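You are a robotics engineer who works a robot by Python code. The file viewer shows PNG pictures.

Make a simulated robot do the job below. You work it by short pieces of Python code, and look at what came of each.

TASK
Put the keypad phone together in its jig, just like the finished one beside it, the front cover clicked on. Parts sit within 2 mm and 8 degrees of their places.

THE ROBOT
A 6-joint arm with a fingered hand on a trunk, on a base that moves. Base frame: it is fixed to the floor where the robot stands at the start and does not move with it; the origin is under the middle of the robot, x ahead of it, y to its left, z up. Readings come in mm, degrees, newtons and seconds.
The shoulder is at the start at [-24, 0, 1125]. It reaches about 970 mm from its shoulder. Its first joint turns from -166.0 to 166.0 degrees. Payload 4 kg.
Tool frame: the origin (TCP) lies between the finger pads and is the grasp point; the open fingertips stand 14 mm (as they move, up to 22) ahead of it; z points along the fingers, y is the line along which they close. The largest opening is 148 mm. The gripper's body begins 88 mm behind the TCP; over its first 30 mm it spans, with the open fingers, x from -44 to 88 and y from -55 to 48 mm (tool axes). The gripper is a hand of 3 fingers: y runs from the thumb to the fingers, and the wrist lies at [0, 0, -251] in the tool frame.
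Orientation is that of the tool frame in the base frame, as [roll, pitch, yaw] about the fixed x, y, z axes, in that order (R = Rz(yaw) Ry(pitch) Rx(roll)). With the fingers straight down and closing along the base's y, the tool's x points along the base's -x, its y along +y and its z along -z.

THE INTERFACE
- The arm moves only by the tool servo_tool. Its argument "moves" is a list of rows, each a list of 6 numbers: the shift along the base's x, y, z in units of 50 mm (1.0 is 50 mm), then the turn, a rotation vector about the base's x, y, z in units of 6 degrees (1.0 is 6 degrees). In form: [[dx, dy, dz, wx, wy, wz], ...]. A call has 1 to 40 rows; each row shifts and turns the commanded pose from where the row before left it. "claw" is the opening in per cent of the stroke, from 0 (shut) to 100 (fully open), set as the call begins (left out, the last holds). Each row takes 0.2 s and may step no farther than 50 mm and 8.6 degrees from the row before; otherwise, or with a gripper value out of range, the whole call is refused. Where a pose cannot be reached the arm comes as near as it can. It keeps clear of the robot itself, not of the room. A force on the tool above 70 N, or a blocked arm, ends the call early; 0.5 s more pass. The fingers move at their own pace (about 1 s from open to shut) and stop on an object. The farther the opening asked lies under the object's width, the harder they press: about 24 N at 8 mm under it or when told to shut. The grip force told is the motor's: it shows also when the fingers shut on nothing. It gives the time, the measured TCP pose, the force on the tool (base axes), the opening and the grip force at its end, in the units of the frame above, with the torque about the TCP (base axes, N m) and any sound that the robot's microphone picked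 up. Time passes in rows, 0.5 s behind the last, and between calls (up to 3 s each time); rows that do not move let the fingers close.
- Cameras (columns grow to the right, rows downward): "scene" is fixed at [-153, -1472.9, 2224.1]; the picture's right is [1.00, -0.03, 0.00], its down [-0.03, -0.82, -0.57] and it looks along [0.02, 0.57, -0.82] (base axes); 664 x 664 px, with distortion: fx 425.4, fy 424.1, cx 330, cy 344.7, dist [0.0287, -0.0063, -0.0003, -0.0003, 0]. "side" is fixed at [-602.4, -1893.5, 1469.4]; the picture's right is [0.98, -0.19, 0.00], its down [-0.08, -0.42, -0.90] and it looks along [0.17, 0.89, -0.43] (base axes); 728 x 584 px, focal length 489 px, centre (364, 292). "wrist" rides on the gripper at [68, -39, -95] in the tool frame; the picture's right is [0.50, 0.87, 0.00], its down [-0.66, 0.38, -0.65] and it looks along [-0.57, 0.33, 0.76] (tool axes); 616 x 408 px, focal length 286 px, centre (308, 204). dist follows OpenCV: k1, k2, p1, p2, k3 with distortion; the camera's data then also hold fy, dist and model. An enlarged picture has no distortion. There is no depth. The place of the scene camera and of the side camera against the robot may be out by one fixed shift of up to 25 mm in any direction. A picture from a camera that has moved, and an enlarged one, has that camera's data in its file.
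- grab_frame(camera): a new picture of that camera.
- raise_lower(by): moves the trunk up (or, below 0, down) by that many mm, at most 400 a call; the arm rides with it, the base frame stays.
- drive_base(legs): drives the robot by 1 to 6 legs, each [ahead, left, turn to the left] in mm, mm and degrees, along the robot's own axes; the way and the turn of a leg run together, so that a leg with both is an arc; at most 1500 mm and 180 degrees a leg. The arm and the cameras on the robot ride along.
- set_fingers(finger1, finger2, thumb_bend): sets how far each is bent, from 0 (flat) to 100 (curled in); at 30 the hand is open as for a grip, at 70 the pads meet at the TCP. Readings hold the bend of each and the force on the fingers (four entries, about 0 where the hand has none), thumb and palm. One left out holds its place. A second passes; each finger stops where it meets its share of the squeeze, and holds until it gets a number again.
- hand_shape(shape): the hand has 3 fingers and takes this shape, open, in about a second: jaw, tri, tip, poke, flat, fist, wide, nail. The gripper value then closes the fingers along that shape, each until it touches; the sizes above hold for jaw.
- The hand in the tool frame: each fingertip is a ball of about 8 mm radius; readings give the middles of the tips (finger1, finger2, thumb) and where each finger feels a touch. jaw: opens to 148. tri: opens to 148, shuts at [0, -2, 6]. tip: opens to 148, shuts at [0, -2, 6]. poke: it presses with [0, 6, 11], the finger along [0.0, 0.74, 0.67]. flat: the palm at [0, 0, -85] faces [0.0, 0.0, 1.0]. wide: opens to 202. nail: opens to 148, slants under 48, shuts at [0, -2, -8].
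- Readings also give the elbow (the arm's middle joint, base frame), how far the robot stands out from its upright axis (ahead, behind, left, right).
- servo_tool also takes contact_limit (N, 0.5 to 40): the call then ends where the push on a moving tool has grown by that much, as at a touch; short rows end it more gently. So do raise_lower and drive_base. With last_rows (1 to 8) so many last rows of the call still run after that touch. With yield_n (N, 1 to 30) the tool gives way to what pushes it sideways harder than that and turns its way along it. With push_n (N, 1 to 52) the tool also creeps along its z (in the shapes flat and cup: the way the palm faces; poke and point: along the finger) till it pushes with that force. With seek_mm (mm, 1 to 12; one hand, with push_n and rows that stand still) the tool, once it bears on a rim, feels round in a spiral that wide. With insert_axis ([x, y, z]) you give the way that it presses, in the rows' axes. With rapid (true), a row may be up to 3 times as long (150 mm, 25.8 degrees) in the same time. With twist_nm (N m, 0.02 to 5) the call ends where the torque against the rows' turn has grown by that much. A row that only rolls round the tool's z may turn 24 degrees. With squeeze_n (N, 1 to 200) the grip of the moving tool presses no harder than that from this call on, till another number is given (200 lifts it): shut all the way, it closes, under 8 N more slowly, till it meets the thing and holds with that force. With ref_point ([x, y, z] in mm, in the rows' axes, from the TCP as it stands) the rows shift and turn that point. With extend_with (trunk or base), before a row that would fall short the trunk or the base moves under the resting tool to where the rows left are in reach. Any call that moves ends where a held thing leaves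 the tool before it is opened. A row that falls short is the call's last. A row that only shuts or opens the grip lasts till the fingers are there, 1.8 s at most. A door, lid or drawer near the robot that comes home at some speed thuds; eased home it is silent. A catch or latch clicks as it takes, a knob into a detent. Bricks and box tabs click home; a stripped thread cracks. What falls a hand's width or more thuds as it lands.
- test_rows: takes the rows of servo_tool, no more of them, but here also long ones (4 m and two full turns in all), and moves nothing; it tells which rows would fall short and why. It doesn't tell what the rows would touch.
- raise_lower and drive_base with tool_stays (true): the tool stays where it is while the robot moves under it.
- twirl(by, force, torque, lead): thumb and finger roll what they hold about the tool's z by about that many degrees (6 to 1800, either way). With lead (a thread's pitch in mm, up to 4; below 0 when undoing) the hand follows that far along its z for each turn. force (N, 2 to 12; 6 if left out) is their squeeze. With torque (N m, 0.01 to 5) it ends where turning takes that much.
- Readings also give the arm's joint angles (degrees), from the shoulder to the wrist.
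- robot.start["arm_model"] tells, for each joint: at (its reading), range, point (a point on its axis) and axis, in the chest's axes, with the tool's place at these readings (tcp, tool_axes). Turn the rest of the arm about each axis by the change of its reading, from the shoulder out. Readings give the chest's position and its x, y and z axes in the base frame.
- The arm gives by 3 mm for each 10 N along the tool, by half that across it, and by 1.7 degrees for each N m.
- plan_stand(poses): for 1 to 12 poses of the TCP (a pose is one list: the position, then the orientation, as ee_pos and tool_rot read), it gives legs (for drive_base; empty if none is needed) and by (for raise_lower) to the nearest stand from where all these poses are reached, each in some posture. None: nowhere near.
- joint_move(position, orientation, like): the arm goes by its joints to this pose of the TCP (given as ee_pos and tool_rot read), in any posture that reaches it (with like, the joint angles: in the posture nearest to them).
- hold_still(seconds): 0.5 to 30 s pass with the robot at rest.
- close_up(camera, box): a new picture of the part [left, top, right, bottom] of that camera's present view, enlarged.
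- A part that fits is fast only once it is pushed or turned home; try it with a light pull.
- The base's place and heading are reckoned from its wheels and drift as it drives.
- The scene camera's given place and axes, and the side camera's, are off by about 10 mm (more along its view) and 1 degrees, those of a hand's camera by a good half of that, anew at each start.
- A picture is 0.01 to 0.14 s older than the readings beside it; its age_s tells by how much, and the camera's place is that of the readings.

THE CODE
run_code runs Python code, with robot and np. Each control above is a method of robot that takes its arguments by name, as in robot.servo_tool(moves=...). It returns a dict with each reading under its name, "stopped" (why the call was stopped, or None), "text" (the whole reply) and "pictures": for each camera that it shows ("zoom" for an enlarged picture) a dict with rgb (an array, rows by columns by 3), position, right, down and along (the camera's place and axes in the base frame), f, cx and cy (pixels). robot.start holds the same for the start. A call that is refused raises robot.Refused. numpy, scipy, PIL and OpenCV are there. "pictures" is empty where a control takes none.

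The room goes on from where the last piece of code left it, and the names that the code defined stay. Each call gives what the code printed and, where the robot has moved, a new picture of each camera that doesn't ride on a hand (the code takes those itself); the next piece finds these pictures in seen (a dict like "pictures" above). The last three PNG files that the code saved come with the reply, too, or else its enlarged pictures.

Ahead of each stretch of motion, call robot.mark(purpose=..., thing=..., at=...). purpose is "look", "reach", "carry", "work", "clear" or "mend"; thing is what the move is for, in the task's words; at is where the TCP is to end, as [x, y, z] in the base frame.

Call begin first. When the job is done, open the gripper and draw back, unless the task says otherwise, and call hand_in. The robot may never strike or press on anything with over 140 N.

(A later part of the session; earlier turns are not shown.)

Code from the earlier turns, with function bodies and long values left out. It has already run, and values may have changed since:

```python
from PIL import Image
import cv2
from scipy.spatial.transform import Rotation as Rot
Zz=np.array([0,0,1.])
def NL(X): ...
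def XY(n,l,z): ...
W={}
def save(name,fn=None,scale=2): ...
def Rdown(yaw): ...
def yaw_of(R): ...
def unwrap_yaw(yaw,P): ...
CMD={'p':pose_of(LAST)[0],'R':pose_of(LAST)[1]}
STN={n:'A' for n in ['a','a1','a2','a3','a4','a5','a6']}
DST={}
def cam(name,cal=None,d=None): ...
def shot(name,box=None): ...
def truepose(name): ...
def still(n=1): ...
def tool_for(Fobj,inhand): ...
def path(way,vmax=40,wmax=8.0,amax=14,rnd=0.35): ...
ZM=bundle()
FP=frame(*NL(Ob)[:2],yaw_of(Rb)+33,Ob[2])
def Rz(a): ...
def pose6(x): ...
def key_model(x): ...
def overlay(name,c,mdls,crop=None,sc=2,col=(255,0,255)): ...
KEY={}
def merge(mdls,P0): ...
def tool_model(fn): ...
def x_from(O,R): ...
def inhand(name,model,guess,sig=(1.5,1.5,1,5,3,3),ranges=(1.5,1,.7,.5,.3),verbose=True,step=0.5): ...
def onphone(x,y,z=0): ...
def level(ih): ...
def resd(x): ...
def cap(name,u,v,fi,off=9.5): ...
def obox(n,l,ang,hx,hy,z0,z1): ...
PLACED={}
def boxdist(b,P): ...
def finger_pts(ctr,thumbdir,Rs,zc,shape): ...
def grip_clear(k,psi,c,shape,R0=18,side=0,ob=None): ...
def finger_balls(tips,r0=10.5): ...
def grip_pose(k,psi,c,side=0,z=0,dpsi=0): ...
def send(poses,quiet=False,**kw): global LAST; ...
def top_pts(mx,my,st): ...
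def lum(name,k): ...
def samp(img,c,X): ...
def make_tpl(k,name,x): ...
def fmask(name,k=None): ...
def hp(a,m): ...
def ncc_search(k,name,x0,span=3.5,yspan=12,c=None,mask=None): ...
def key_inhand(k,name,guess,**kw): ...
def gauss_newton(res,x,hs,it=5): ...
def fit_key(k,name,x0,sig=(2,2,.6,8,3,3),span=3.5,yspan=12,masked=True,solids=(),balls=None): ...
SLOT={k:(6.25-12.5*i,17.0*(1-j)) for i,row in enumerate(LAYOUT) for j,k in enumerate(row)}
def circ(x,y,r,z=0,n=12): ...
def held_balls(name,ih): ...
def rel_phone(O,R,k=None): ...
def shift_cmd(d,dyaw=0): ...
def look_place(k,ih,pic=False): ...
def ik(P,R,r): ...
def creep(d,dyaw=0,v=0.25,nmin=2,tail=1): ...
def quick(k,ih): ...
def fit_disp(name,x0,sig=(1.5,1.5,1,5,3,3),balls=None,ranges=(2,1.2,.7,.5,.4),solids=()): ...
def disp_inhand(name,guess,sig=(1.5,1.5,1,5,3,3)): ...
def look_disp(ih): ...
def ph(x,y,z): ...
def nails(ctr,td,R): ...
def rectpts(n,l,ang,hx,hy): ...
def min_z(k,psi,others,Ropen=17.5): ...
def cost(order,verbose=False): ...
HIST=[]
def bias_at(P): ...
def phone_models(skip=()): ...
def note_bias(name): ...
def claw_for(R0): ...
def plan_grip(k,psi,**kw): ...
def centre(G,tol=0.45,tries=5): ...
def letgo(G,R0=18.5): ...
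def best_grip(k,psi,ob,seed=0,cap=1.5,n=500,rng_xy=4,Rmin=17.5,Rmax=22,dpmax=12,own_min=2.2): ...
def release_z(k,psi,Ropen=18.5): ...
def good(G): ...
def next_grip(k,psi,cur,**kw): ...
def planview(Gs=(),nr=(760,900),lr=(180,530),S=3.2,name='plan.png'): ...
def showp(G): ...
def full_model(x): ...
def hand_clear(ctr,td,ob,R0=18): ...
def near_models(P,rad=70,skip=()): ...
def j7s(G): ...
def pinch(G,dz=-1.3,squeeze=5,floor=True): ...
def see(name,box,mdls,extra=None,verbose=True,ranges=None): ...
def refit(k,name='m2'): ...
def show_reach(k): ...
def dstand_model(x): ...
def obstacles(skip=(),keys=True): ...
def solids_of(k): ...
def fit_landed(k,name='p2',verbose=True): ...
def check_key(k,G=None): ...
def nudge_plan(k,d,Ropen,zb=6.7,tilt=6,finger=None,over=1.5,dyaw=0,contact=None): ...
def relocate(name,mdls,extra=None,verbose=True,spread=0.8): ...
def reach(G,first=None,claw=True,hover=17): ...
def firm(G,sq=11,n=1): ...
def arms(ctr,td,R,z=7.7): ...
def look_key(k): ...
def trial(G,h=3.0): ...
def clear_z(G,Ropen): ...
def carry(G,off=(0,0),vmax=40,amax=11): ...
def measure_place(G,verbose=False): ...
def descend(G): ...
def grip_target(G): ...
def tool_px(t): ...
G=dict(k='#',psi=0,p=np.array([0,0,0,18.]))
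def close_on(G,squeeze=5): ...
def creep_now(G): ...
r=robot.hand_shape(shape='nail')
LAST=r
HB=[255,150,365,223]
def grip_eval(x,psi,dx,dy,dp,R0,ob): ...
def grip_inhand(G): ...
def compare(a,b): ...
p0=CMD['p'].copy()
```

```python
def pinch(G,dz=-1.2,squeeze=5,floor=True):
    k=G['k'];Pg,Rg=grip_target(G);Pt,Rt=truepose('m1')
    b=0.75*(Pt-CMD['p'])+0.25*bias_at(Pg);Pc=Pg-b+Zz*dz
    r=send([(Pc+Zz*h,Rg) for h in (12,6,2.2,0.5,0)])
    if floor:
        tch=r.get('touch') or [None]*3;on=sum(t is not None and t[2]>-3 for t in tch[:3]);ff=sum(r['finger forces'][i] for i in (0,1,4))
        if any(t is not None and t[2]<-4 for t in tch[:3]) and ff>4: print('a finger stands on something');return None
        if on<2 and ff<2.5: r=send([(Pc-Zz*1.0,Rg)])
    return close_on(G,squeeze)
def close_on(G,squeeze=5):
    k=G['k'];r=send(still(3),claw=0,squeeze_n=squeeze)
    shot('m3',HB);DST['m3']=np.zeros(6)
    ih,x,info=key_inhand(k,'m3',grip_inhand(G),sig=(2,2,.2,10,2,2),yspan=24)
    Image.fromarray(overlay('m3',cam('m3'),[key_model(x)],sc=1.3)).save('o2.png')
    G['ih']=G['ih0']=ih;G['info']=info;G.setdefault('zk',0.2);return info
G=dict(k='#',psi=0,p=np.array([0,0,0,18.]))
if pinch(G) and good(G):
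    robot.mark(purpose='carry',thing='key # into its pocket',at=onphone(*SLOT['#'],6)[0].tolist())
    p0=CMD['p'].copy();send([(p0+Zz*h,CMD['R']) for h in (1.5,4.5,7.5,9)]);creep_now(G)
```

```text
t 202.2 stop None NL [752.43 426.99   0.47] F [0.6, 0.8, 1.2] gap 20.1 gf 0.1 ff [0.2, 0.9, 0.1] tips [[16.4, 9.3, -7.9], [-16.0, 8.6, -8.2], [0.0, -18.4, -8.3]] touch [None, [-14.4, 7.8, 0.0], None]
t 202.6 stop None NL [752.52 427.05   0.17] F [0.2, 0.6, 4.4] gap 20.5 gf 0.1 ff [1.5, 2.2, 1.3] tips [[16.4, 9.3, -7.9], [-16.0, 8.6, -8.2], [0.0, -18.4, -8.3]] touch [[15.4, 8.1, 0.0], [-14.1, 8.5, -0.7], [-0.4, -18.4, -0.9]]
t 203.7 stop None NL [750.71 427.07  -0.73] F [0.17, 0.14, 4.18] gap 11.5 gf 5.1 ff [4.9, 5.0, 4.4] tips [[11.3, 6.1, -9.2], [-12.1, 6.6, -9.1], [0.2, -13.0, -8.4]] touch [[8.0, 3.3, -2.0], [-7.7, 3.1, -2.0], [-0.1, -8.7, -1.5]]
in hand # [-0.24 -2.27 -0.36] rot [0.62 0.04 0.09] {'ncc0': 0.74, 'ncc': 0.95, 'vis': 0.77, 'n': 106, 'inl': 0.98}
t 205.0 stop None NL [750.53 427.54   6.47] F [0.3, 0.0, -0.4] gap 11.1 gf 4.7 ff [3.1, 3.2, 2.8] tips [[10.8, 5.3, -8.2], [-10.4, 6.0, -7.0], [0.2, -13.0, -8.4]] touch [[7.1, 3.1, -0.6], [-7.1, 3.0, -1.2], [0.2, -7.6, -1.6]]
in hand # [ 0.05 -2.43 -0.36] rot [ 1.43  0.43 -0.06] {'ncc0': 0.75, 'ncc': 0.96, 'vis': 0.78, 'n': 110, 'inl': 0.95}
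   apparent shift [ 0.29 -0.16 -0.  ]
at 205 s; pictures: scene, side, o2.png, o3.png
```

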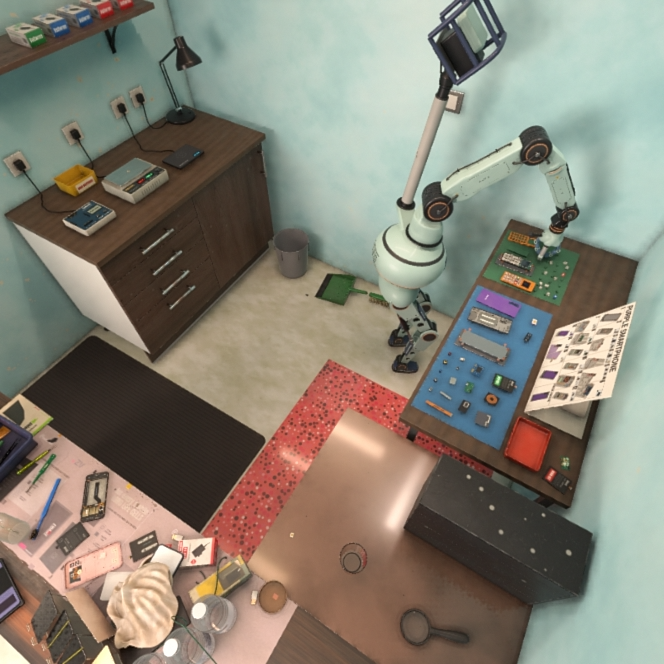

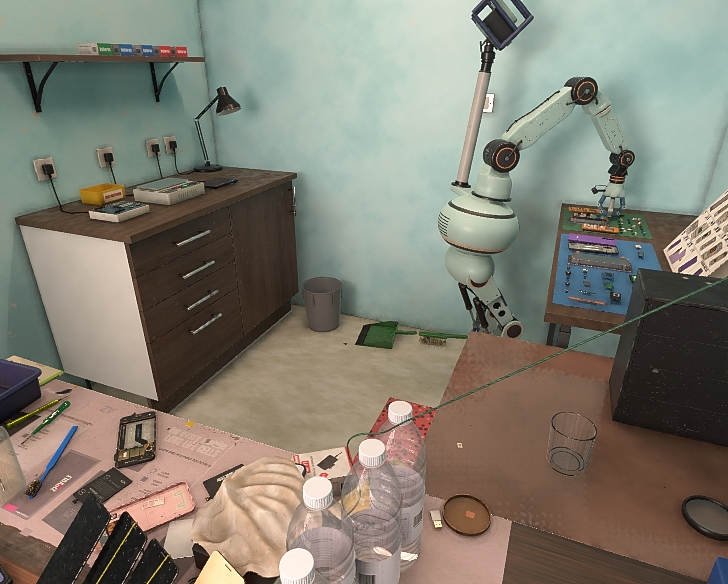

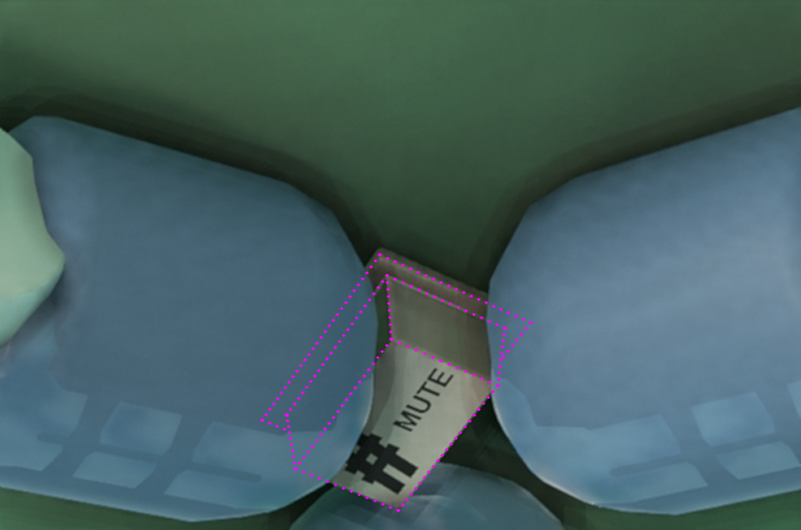

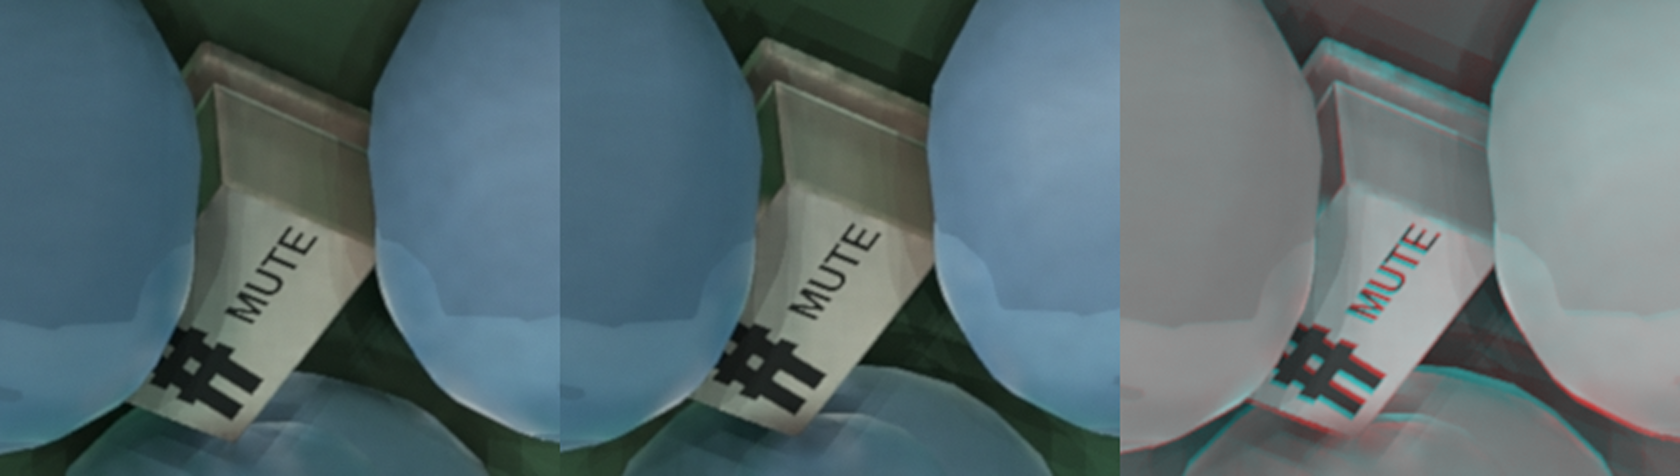

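```python
G['ih0']=G['ih'];p0=CMD['p'].copy();R0=CMD['R']
send([(p0+Zz*h,Rz(a)@R0) for h,a in ((2,3),(6,10),(10,18),(13,25),(14,28))]);creep_now(G);compare('mA','m4')
```

```text
t 206.4 stop None NL [750.3  426.79  21.37] F [0.0, 0.6, 0.4] gap 11.1 gf 4.6 ff [3.1, 3.3, 2.7] tips [[10.8, 5.3, -8.2], [-10.4, 6.0, -7.0], [0.2, -13.0, -8.4]] touch [[6.1, 2.8, -0.8], [-7.2, 1.8, -0.8], [0.1, -6.6, -3.2]]
in hand # [ 0.04 -2.49 -0.36] rot [ 0.56  0.32 -0.08] {'ncc0': 0.78, 'ncc': 0.96, 'vis': 0.78, 'n': 109, 'inl': 0.84}
   apparent shift [-0.01 -0.06 -0.  ]
at 206 s; pictures: scene, side, o3.png
```

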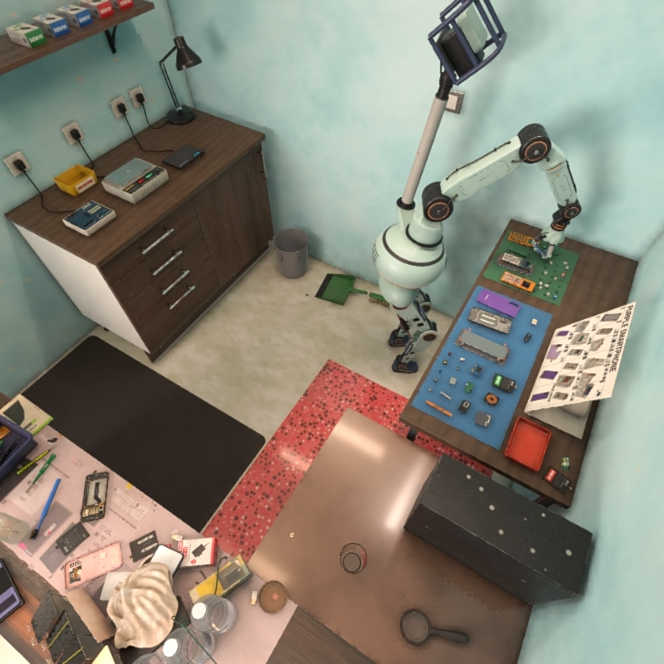

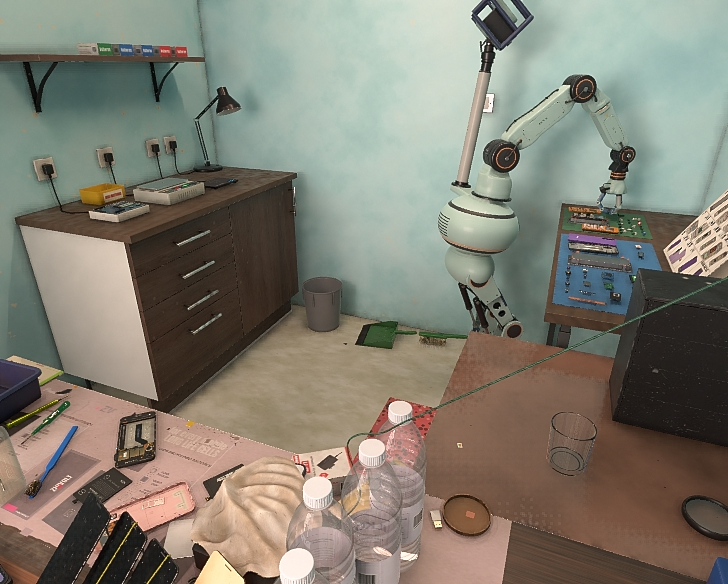

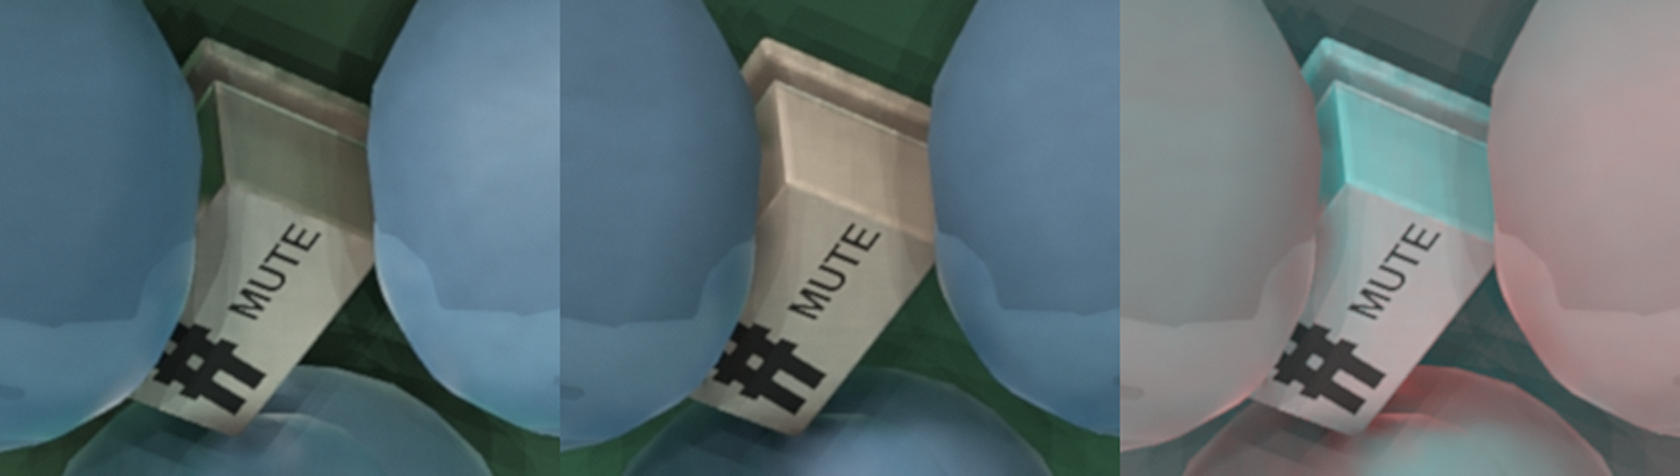

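```python
def sstep(t): t=np.clip(t,0,1);return t-np.sin(2*np.pi*t)/(2*np.pi)*0.6-0.4*(t-(3*t*t-2*t**3))
def trap(L,v,a):
    n=1
    while True:
        k=np.arange(n);w=np.minimum(np.minimum(a*(k+0.6),a*(n-k-0.4)),v)
        if w.sum()>=abs(L): return np.cumsum(w)/w.sum()
        n+=1
def gentle(Pc,Rt,b,vh=20,ah=3.5,vz=4.5,az=1.7,Hm=42.5):
    p0=CMD['p'].copy();y0=unwrap_yaw(yaw_of(CMD['R']),p0);y1=unwrap_yaw(yaw_of(Rt),Pc);H=max(ZM+Hm-b[2],p0[2]);L=np.linalg.norm((Pc-p0)[:2])
    up=p0[2]+(H-p0[2])*trap(H-p0[2],vz,az);dn=H+(Pc[2]-H)*trap(H-Pc[2],3.5,1.5);hs=trap(L,vh,ah);ys=trap(y1-y0,7.5,2.5)
    ob=obstacles(skip=(G['k'],));ob['keys']=obox(641,314.5,0,38,24,0,34)
    at=lambda a,i,lo:lo if i<0 else a[min(i,len(a)-1)]
    for dl in range(0,14):
        zs=np.array([at(up,i,p0[2]) for i in range(80)]);iy=int(np.argmax(zs+b[2]>ZM+11));nh=max(len(hs),iy+len(ys)-dl)
        h2=np.interp((np.arange(nh)+1)/nh,np.r_[0,(np.arange(len(hs))+1)/len(hs)],np.r_[0,hs]);ny=dl+nh-iy;y2=np.interp((np.arange(ny)+1)/ny,np.r_[0,(np.arange(len(ys))+1)/len(ys)],np.r_[0,ys])
        i0=max(dl+nh-2,len(up));poses=[];ok=True
        for i in range(i0+len(dn)):
            s=at(h2,i-dl,0);P=np.r_[p0[:2]+(Pc-p0)[:2]*s,zs[i] if i<i0 else dn[i-i0]];yw=y0+(y1-y0)*at(y2,i-iy,0);poses.append((P,Rdown(yw)))
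            if i<i0 and s*L>1.5:
                n=NL(P+b);A=np.vstack([arms(n[:2],yw+33+90,12.7),[[n[0],n[1],7]]])+[0,0,n[2]-ZM]
                if min(boxdist(o,A).min() for o in ob.values())<8+3.5: ok=False;break
        if ok: break
    return poses
def clear_z(G,Ropen):
    k=G['k'];Pt,Rt=tool_for(onphone(*SLOT[k],0),level(G['ih']));c=FP[1].T@(Pt-FP[0]);u=FP[1].T@(-Rt[:,1]);td=np.degrees(np.arctan2(u[1],u[0]))
    A=np.vstack([arms(c[:2],td,R,7.6) for R in(12.7,(12.7+Ropen)/2,Ropen)]);Nn_=np.vstack([nails(c[:2],td,R) for R in(12.7,(12.7+Ropen)/2,Ropen)]);z=1.9
    bs=[obox(*SLOT[o],0,3.9,6.15,0,6.2) for o in PLACED if o!=k]+[obox(34.8,0,0,18,22,0,2.5),obox(58.5,0,0,2.3,7,0,2.8)]
    for b in bs:
        while z<6.0 and (boxdist(b,A+[0,0,z]).min()<7.4 or boxdist(b,Nn_+[0,0,z]).min()<0.4): z+=0.2
    return max(z+0.6,G['zk']+2.5)
def carry(G,off=(0,0),**kw):
    k=G['k'];z=G['zr']=clear_z(G,16);G['off']=np.array(off,float)
    Pt,Rt=tool_for(onphone(SLOT[k][0]+off[0],SLOT[k][1]+off[1],0),level(G['ih']));Pt[2]=FP[0][2]+z
    robot.mark(purpose='carry',thing=f'key {k} into its pocket',at=Pt.tolist())
    b=bias_at(Pt);poses=gentle(Pt-b+Zz*0.8,Rt,b,**kw);print('rows',len(poses),'release z',round(z,1))
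    for i in range(0,len(poses),40):
        r=send(poses[i:i+40])
        if r['stopped']: return None
    return measure_place(G,True)
W['mA']=W['m4'];G['zk']=0.1
if carry(G): compare('mA','p2');showp(G)
```

```text
rows 19 release z 6.7
t 210.2 stop None NL [605.16 298.68  36.77] F [0.0, 0.2, -0.1] gap 11.0 gf 5.0 ff [3.1, 3.2, 2.9] tips [[10.8, 5.3, -8.2], [-10.4, 6.0, -7.0], [0.2, -13.0, -8.4]] touch [[7.2, 3.0, -1.4], [-6.7, 2.9, -0.6], [0.4, -8.6, -1.9]]
loc p1 n 168 inl 0.31 d [-2.39 -0.58 -0.84  0.01 -0.08  0.13] | true-cmd [-1.24 -0.13  0.34]
  key vs pocket [-1.19  0.9   7.42  0.1  -3.36 -0.31] | in hand [-0.66 -2.26  0.45] ncc 0.96 loc 168 0.31 | ff [3.1, 3.2, 2.9] Fz -0.1 tz 7.9
at 210 s; pictures: scene, side, o3.png, o2.png
```

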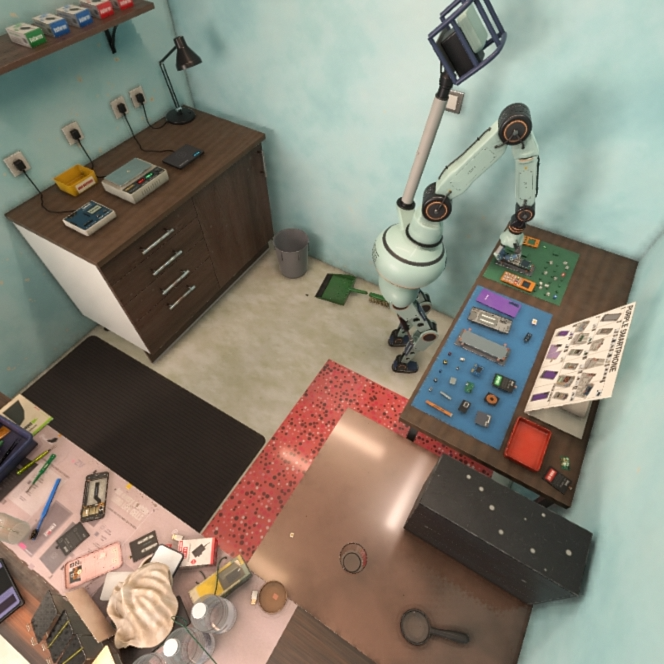

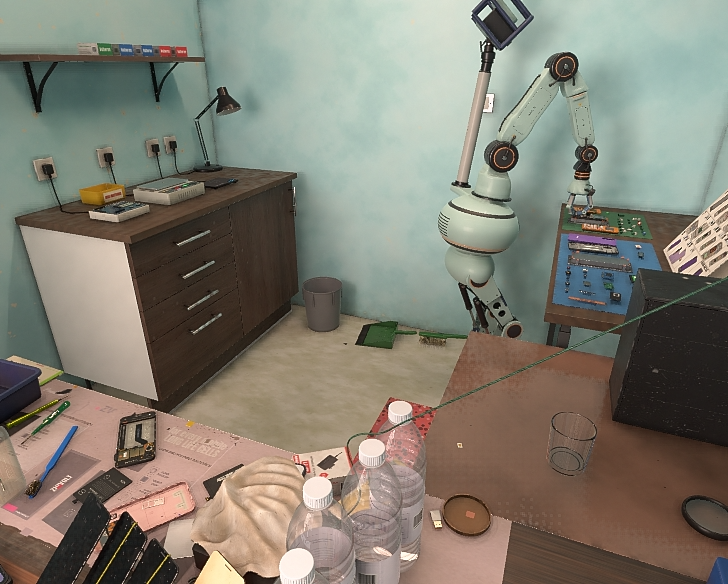

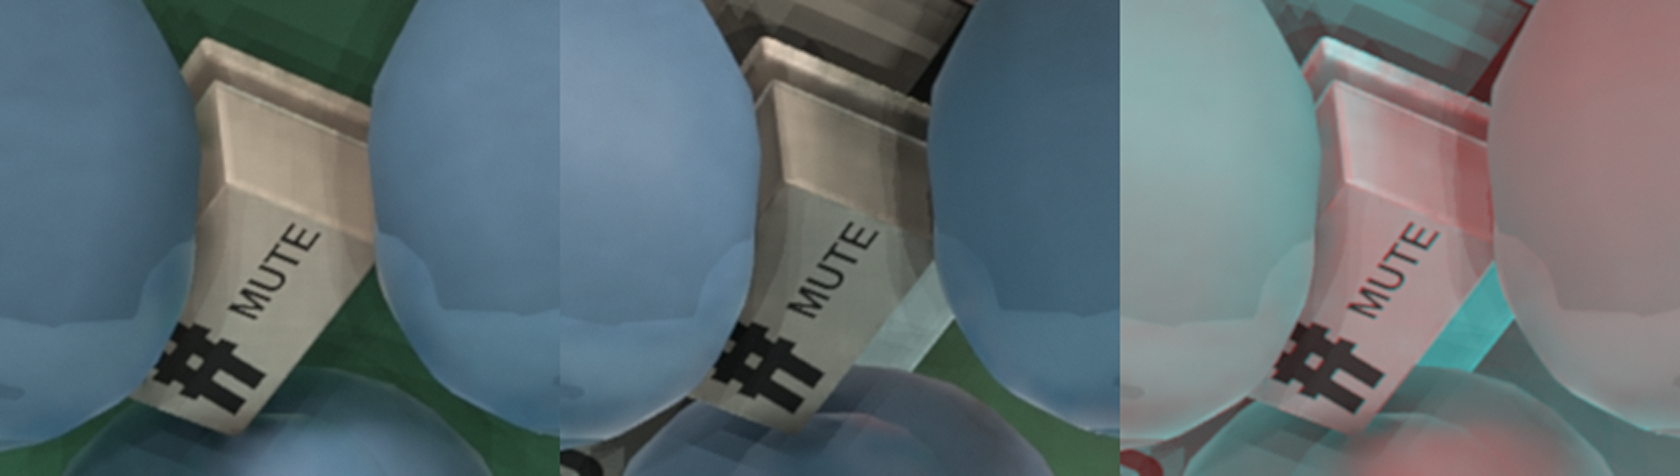

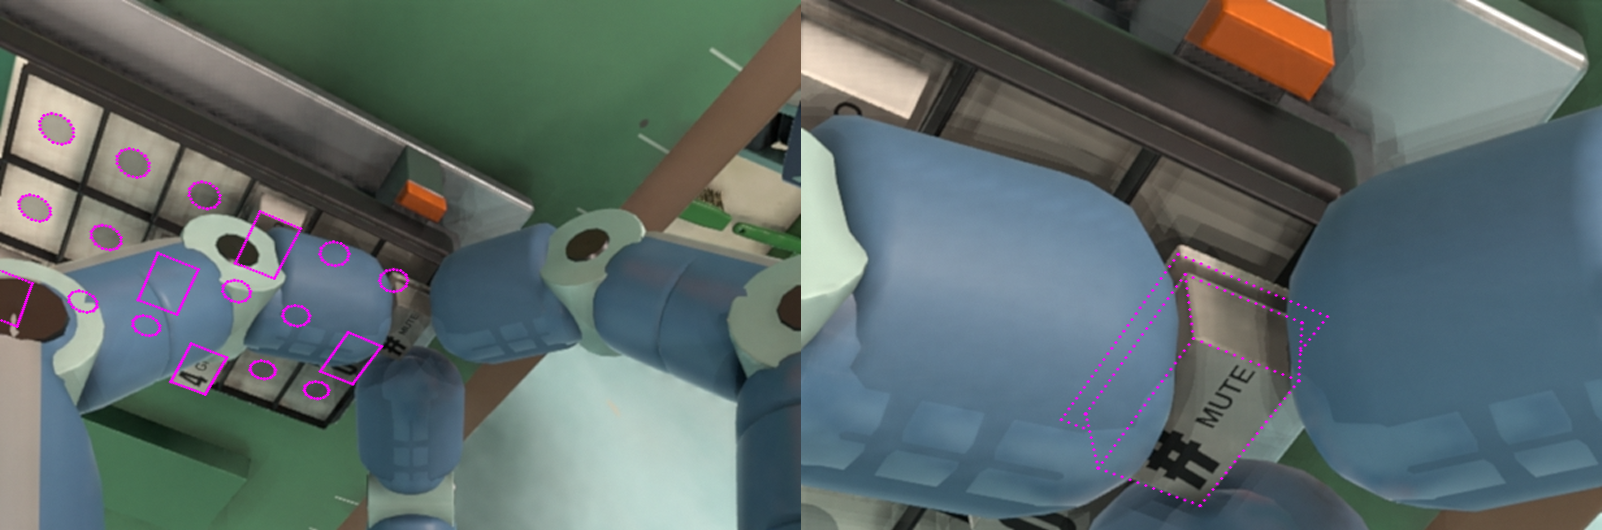

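```python
def measure_place(G,verbose=False):
    k=G['k'];ih=G['ih']
    li=see('p1',[130,60,490,298],phone_models(),extra=lambda n:held_balls(n,ih),verbose=verbose);note_bias('p1')
    shot('p2',HB);STN['p2']='p1'
    P,R=truepose('p2');x,info=fit_key(k,'p2',x_from(P+R@np.r_[ih[0][:2],G.get('zk',0.0)],R@level(ih)[1]),sig=(2,2,.04,10,1.5,1.5),span=2.5,yspan=12)
    O,Ro=pose6(x);G['ih']=(R.T@(O-P),R.T@Ro);e=rel_phone(O,Ro,k);G['e']=e;G['x']=x;G['tz']=(P-FP[0])[2]
    print('  key vs pocket',e,'| in hand',G['ih'][0],'ncc',info['ncc'],'loc',li['n'],li['inl'],'| ff',[LAST['finger forces'][i] for i in(0,1,4)],'Fz',LAST['contact_force'][2],'tz',round(G['tz'],1))
    return e,info,li
G['zk']=0.0;measure_place(G);print(centre(G,tol=0.35));showp(G)
```

```text
key vs pocket [-0.99  0.59  7.77 -0.17 -3.23 -0.2 ] | in hand [-0.3  -2.45  0.01] ncc 0.96 loc 231 0.42 | ff [3.1, 3.2, 2.9] Fz -0.1 tz 7.8
  key vs pocket [ 0.92 -0.58  6.79 -0.18 -3.26  0.31] | in hand [-0.3  -2.46  0.01] ncc 0.96 loc 236 0.45 | ff [3.1, 3.1, 2.9] Fz -0.1 tz 6.8
  key vs pocket [ 0.24  0.34  5.73 -0.19 -3.1   0.33] | in hand [-0.3  -2.43  0.01] ncc 0.96 loc 221 0.43 | ff [3.1, 3.1, 2.8] Fz -0.1 tz 5.7
  key vs pocket [ 0.18  0.33  6.76 -0.23 -3.09 -0.19] | in hand [-0.29 -2.43  0.01] ncc 0.96 loc 236 0.44 | ff [3.1, 3.1, 2.8] Fz 0.4 tz 6.8
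True
at 212 s; pictures: scene, side, o2.png
```

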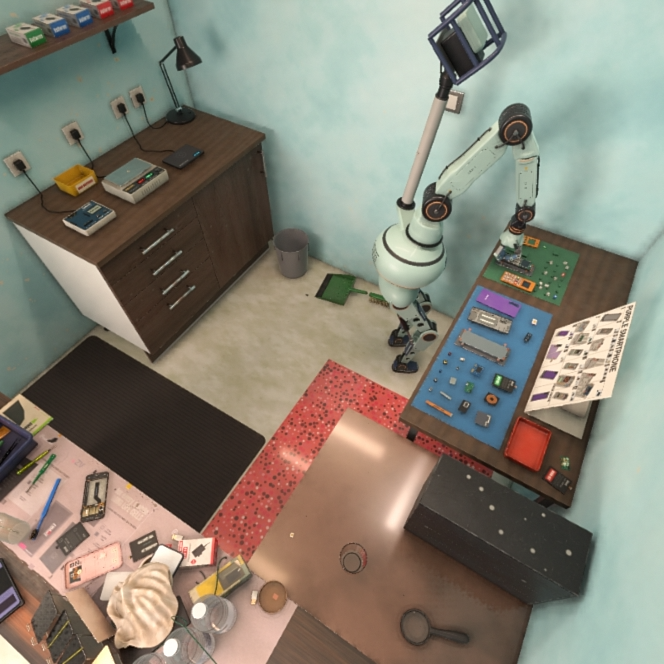

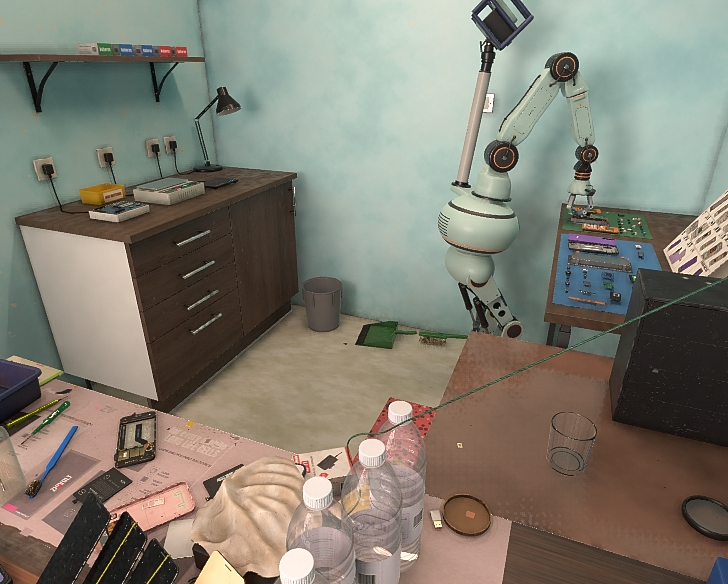

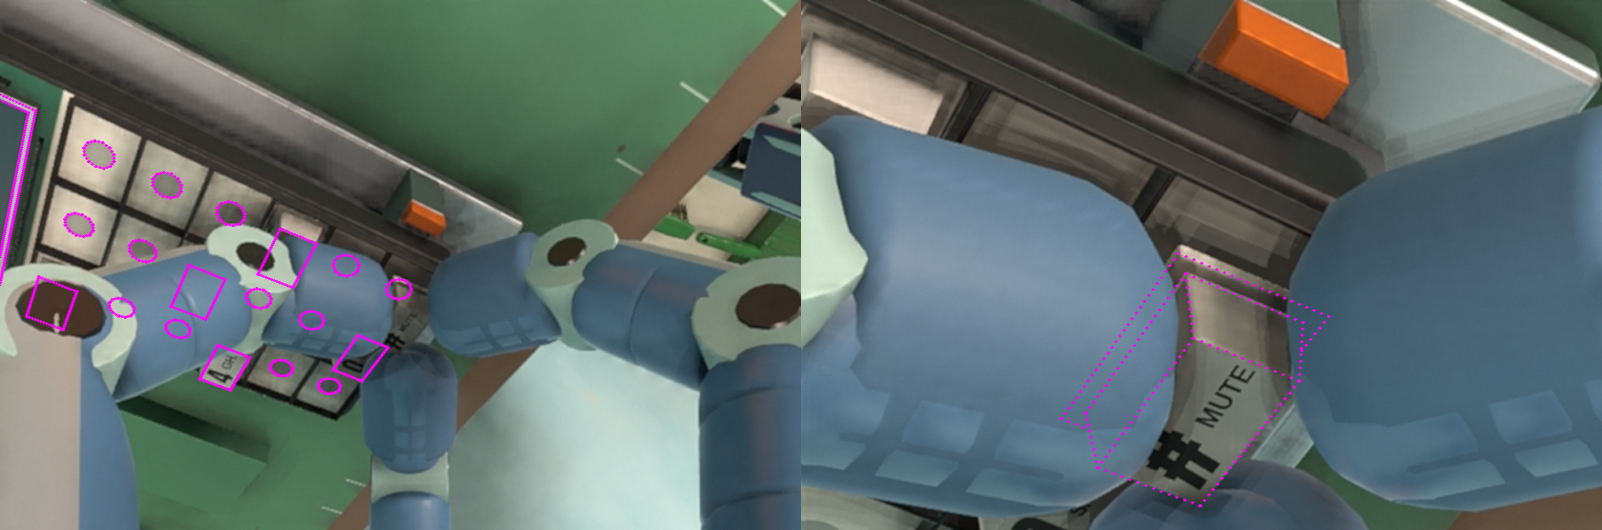

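```python
G2=next_grip('CALL',180,'#',dpmax=3,Rmin=17.5);j7s(G2)
print(letgo(G,G2['p'][3]))
```

```text
grip CALL 180 [ 1.4 -3.8 -3.  17.5] own/pre/fin [2.5 1.  3.2] cover J7 -39
  roll 0 J7 grip -39 place 20 now -164.7
  roll 120 J7 grip -159 place -100 now -164.7
  roll -120 J7 grip 81 place 140 now -164.7
t 212.7 stop None NL [607.54 298.32  36.27] F [-0.1, -0.24, 0.12] gap 18.6 gf 0.1 ff [0.0, 0.1, 0.0] tips [[15.5, 7.8, -7.9], [-14.2, 7.9, -7.6], [0.4, -16.5, -8.7]] touch None
LANDED # free fit [-0.47  0.17 -0.62 -0.48 -0.69  0.15] final [-0.25 -0.25 -0.02 -0.55 -0.21  0.59] {'ncc0': 0.78, 'ncc': 0.99, 'vis': 1.0, 'n': 248, 'inl': 0.85} OK
True
at 213 s; pictures: scene, side, o3.png
```

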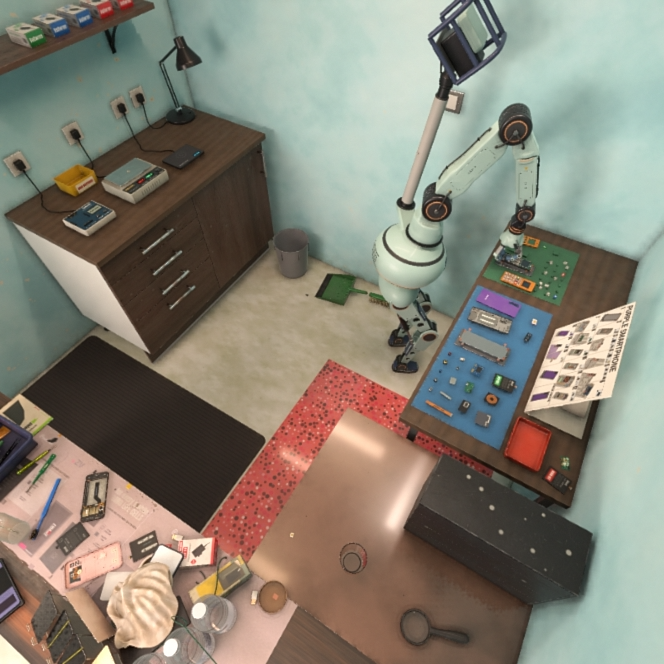

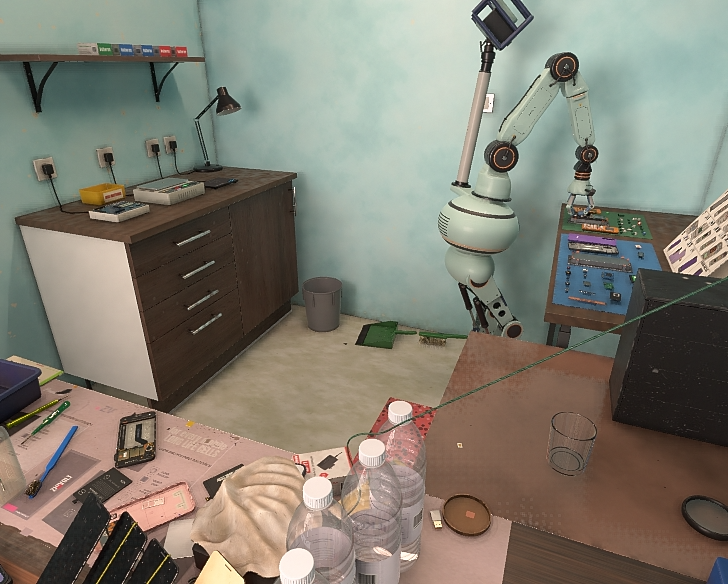

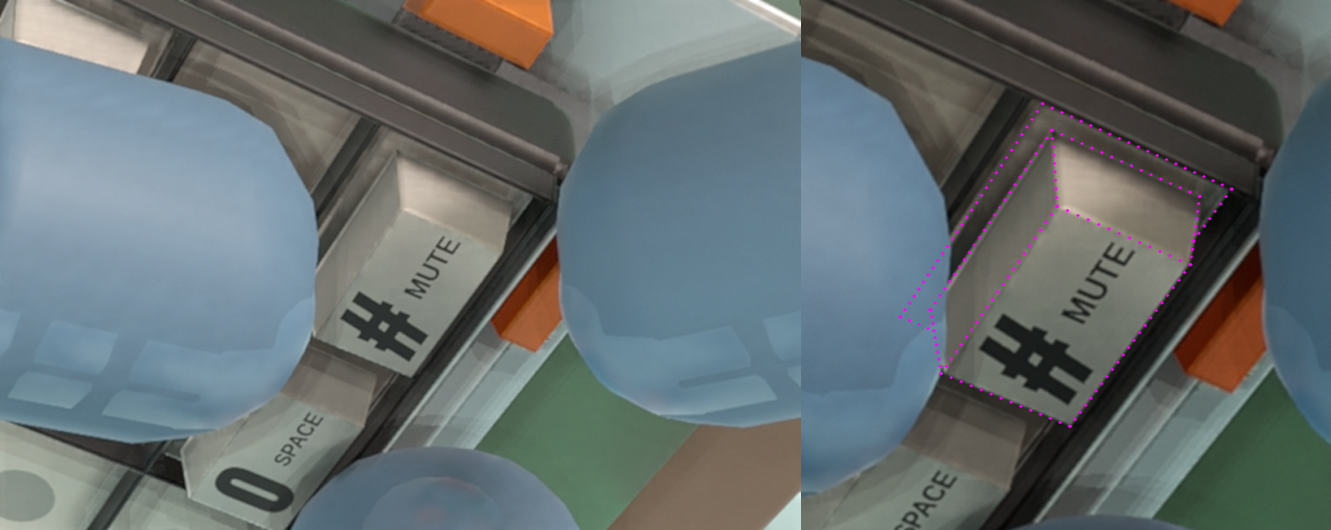

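```python
G=G2;reach(G,claw=False)
shot('cv1');DST['cv1']=DST['m1'].copy()
def cover_box(x):
    O,R=pose6([x[0],x[1],ZM,x[2],0,0]);L_,W_,h=x[3:6]
    segs=[((L_,-W_+6,h),(L_,W_-6,h)),((-L_+6,W_,h),(L_-6,W_,h)),((-L_+6,-W_,h),(L_-6,-W_,h)),((-L_,-W_+6,h),(-L_,W_-6,h))]
    return O,R,np.array(segs,float),[]
Image.fromarray(overlay('cv1',cam('cv1'),[cover_box([653,496,3,66.5,28.5,10])]+near_models(CMD['p']),sc=1.8)).save('o2.png')
```

```text
t 216.5 stop None NL [752.52 498.47  16.87] F [0.0, -0.6, -0.3] gap 19.1 gf 0.0 ff [0.0, 0.0, 0.0] tips [[15.5, 7.8, -7.9], [-14.2, 7.9, -7.6], [0.4, -16.5, -8.7]] touch None
loc m1 n 81 inl 0.82 d [-0.75  1.63 -0.96  0.01 -0.01  0.02] | true-cmd [-0.63  0.5  -0.37]
key CALL moved [-0.09  0.02  0.    0.41  0.   -0.  ] 0.91 201
at 217 s; pictures: scene, side, o1.png, o2.png
```

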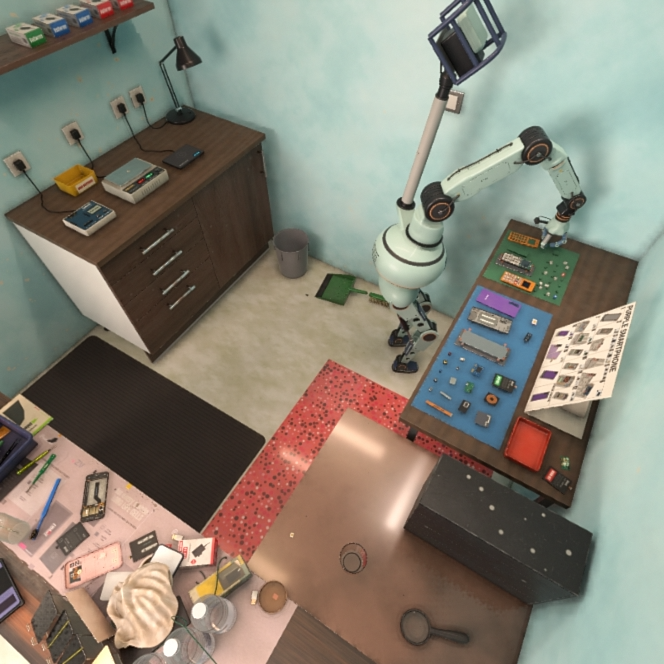

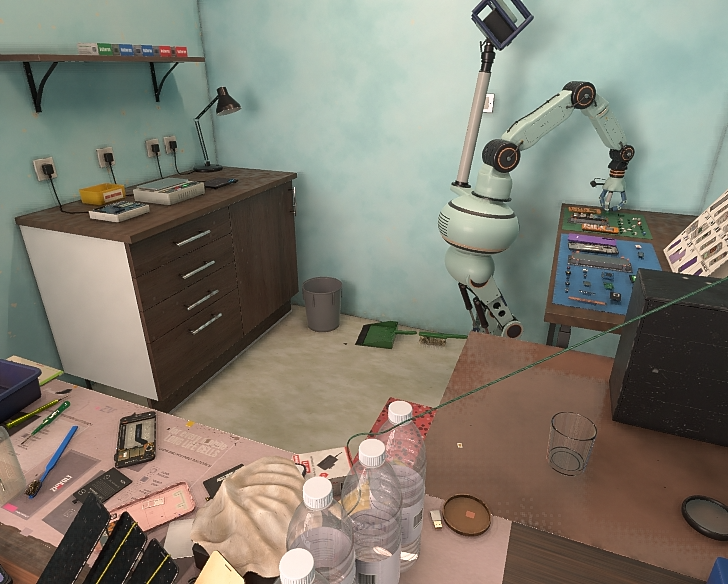

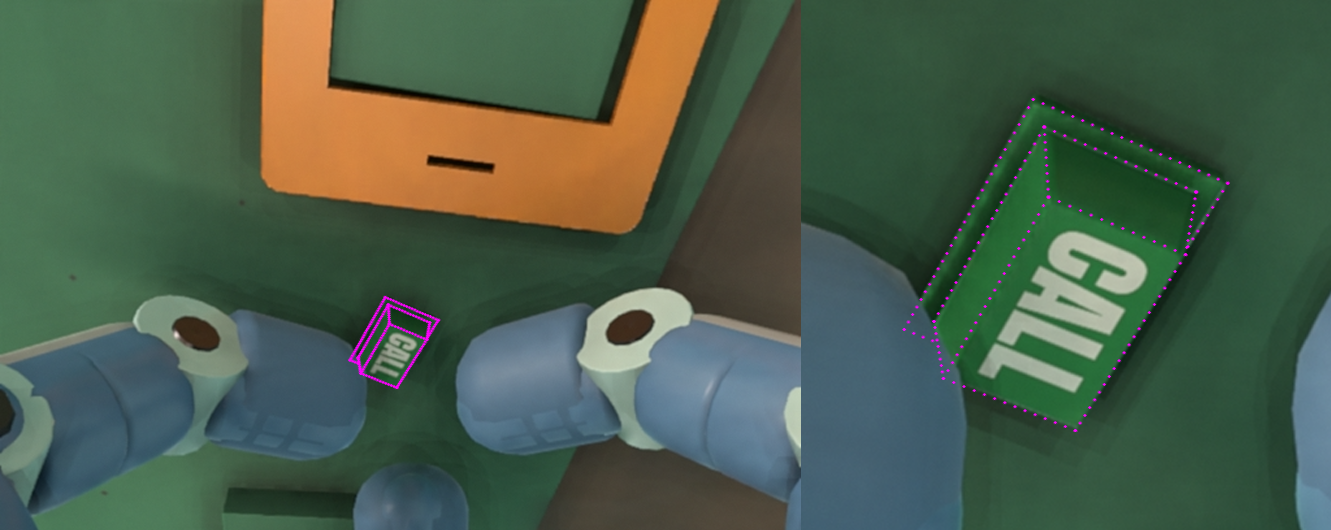

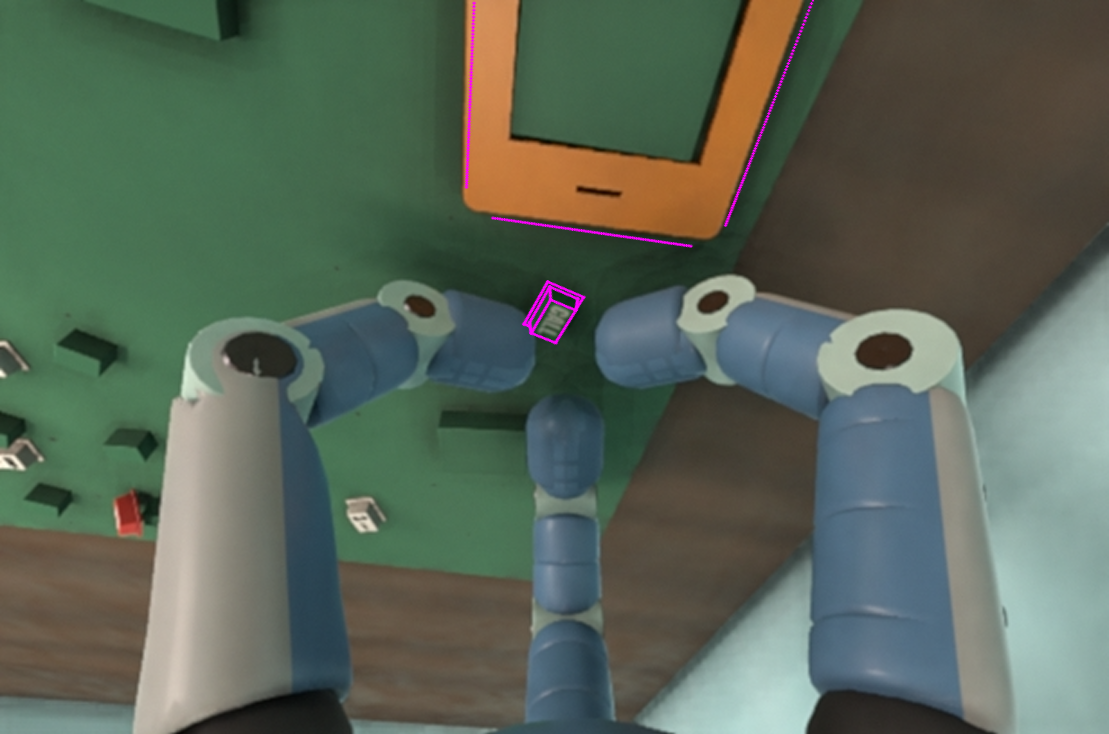

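```python
_obst3=obstacles
def obstacles(skip=(),keys=True):
    ob=_obst3(skip,keys);ob['cover']=obox(651.8,495.6,2.6,66.5,28.5,0,10);return ob
def square(G):
    Rb=G['ih'][1]@grip_inhand(G)[1].T;return Rot.from_matrix(Rb).as_rotvec(degrees=True)[2]
def good(G):
    ff=[LAST['finger forces'][i] for i in (0,1,4)];i=G['info'];tilt=np.degrees(np.arccos(min(1,abs(G['ih'][1][2,2]))))
    ok=i['ncc']>0.85 and min(ff)>2.5 and 8<LAST['finger_gap']<13.5 and tilt<6 and abs(square(G))<4.5;print('grip good:',ok,'turn',round(square(G),1));return ok
G=plan_grip('CALL',180,dpmax=3,Rmin=17.5,Rmax=17.5);G['zk']=0.0
if pinch(G): good(G)
```

```text
grip CALL 180 [ 1.2 -3.1 -3.  17.5] own/pre/fin [3.1 1.  3.8] cover J7 -39
t 218.0 stop None NL [752.4  497.91  -1.03] F [-0.7, -0.2, 1.1] gap 19.7 gf 0.0 ff [1.6, 0.2, 0.1] tips [[15.5, 7.8, -7.9], [-15.5, 9.3, -9.6], [-0.9, -18.7, -9.0]] touch [[13.7, 9.1, -1.2], [-14.3, 9.3, -0.7], None]
t 219.2 stop None NL [752.46 498.19  -0.73] F [0.41, -0.21, 3.32] gap 10.4 gf 4.9 ff [6.1, 6.2, 4.5] tips [[11.5, 5.5, -7.6], [-11.6, 6.0, -8.5], [0.1, -13.1, -8.5]] touch [[7.9, 2.6, -1.5], [-8.5, 4.9, -1.2], [3.7, -8.2, -1.5]]
in hand CALL [-0.34 -1.45 -0.22] rot [-0.69  0.11 -7.89] {'ncc0': 0.78, 'ncc': 0.98, 'vis': 0.81, 'n': 99, 'inl': 0.99}
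grip good: False turn -7.9
at 219 s; pictures: scene, side, o2.png
```

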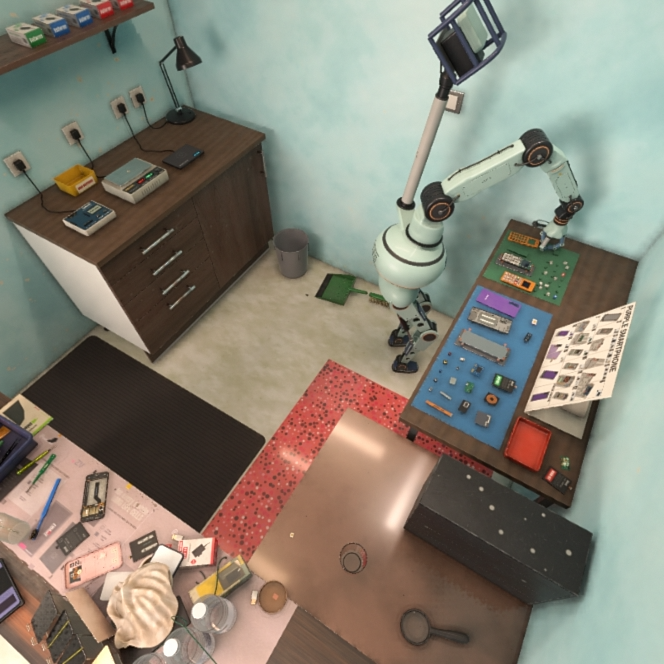

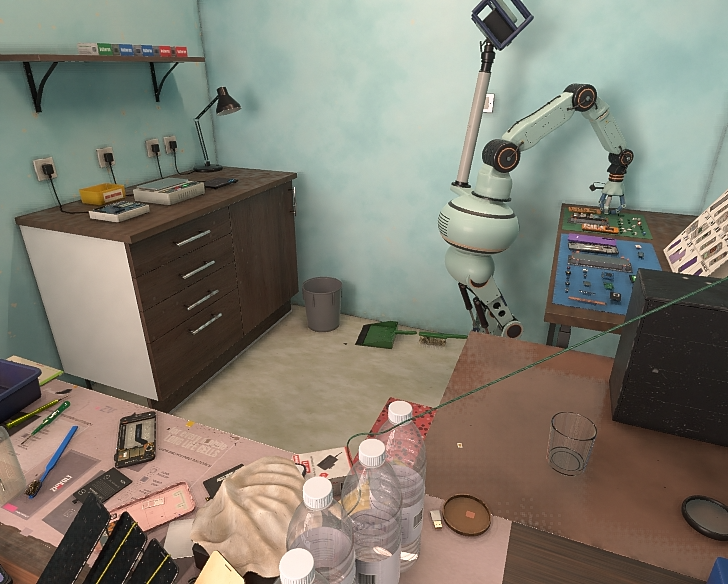

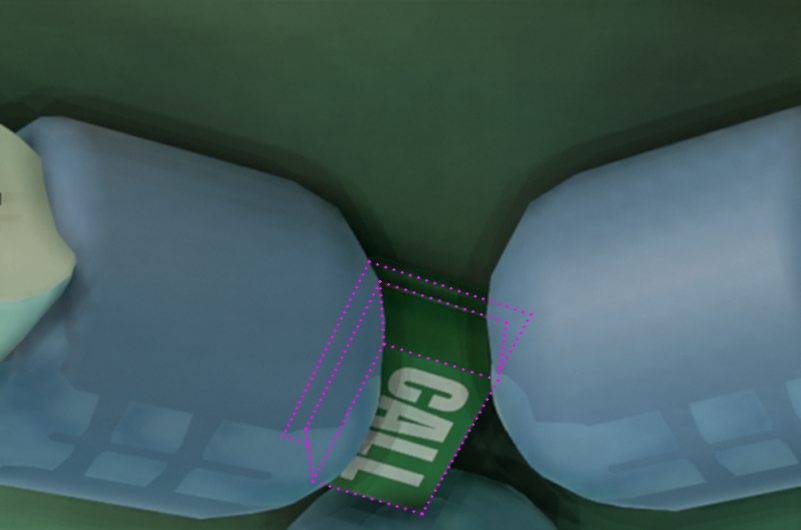

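```python
def lift1(G,hs=(1.5,4.5,7.5,9)):
    k=G['k'];robot.mark(purpose='carry',thing=f'key {k} into its pocket',at=onphone(*SLOT[k],6)[0].tolist())
    p0=CMD['p'].copy();r=send([(p0+Zz*h,CMD['R']) for h in hs])
    if r['stopped']: return False
    creep_now(G);d=Rot.from_matrix(G['ih'][1]@G['ih0'][1].T).as_rotvec(degrees=True);s=G['ih'][0]-G['ih0'][0]
    return np.linalg.norm(s)<0.6 and abs(d[2])<1.3 and np.hypot(d[0],d[1])<3.5 and G['info']['ncc']>0.85
print(lift1(G))
```

```text
t 220.3 stop None NL [751.96 498.23   8.77] F [0.1, 0.1, -0.9] gap 10.1 gf 5.3 ff [4.2, 4.3, 3.6] tips [[11.5, 5.5, -7.6], [-11.6, 6.0, -8.5], [0.1, -13.1, -8.5]] touch [[8.9, 2.4, -1.3], [-7.0, 5.4, -0.6], [3.9, -6.5, -0.4]]
in hand CALL [-0.3  -1.52 -0.22] rot [ 1.14 -0.75 -0.14] {'ncc0': 0.79, 'ncc': 0.98, 'vis': 0.82, 'n': 97, 'inl': 0.89}
   apparent shift [ 0.04 -0.07  0.  ]
True
at 220 s; pictures: scene, side, o3.png
```

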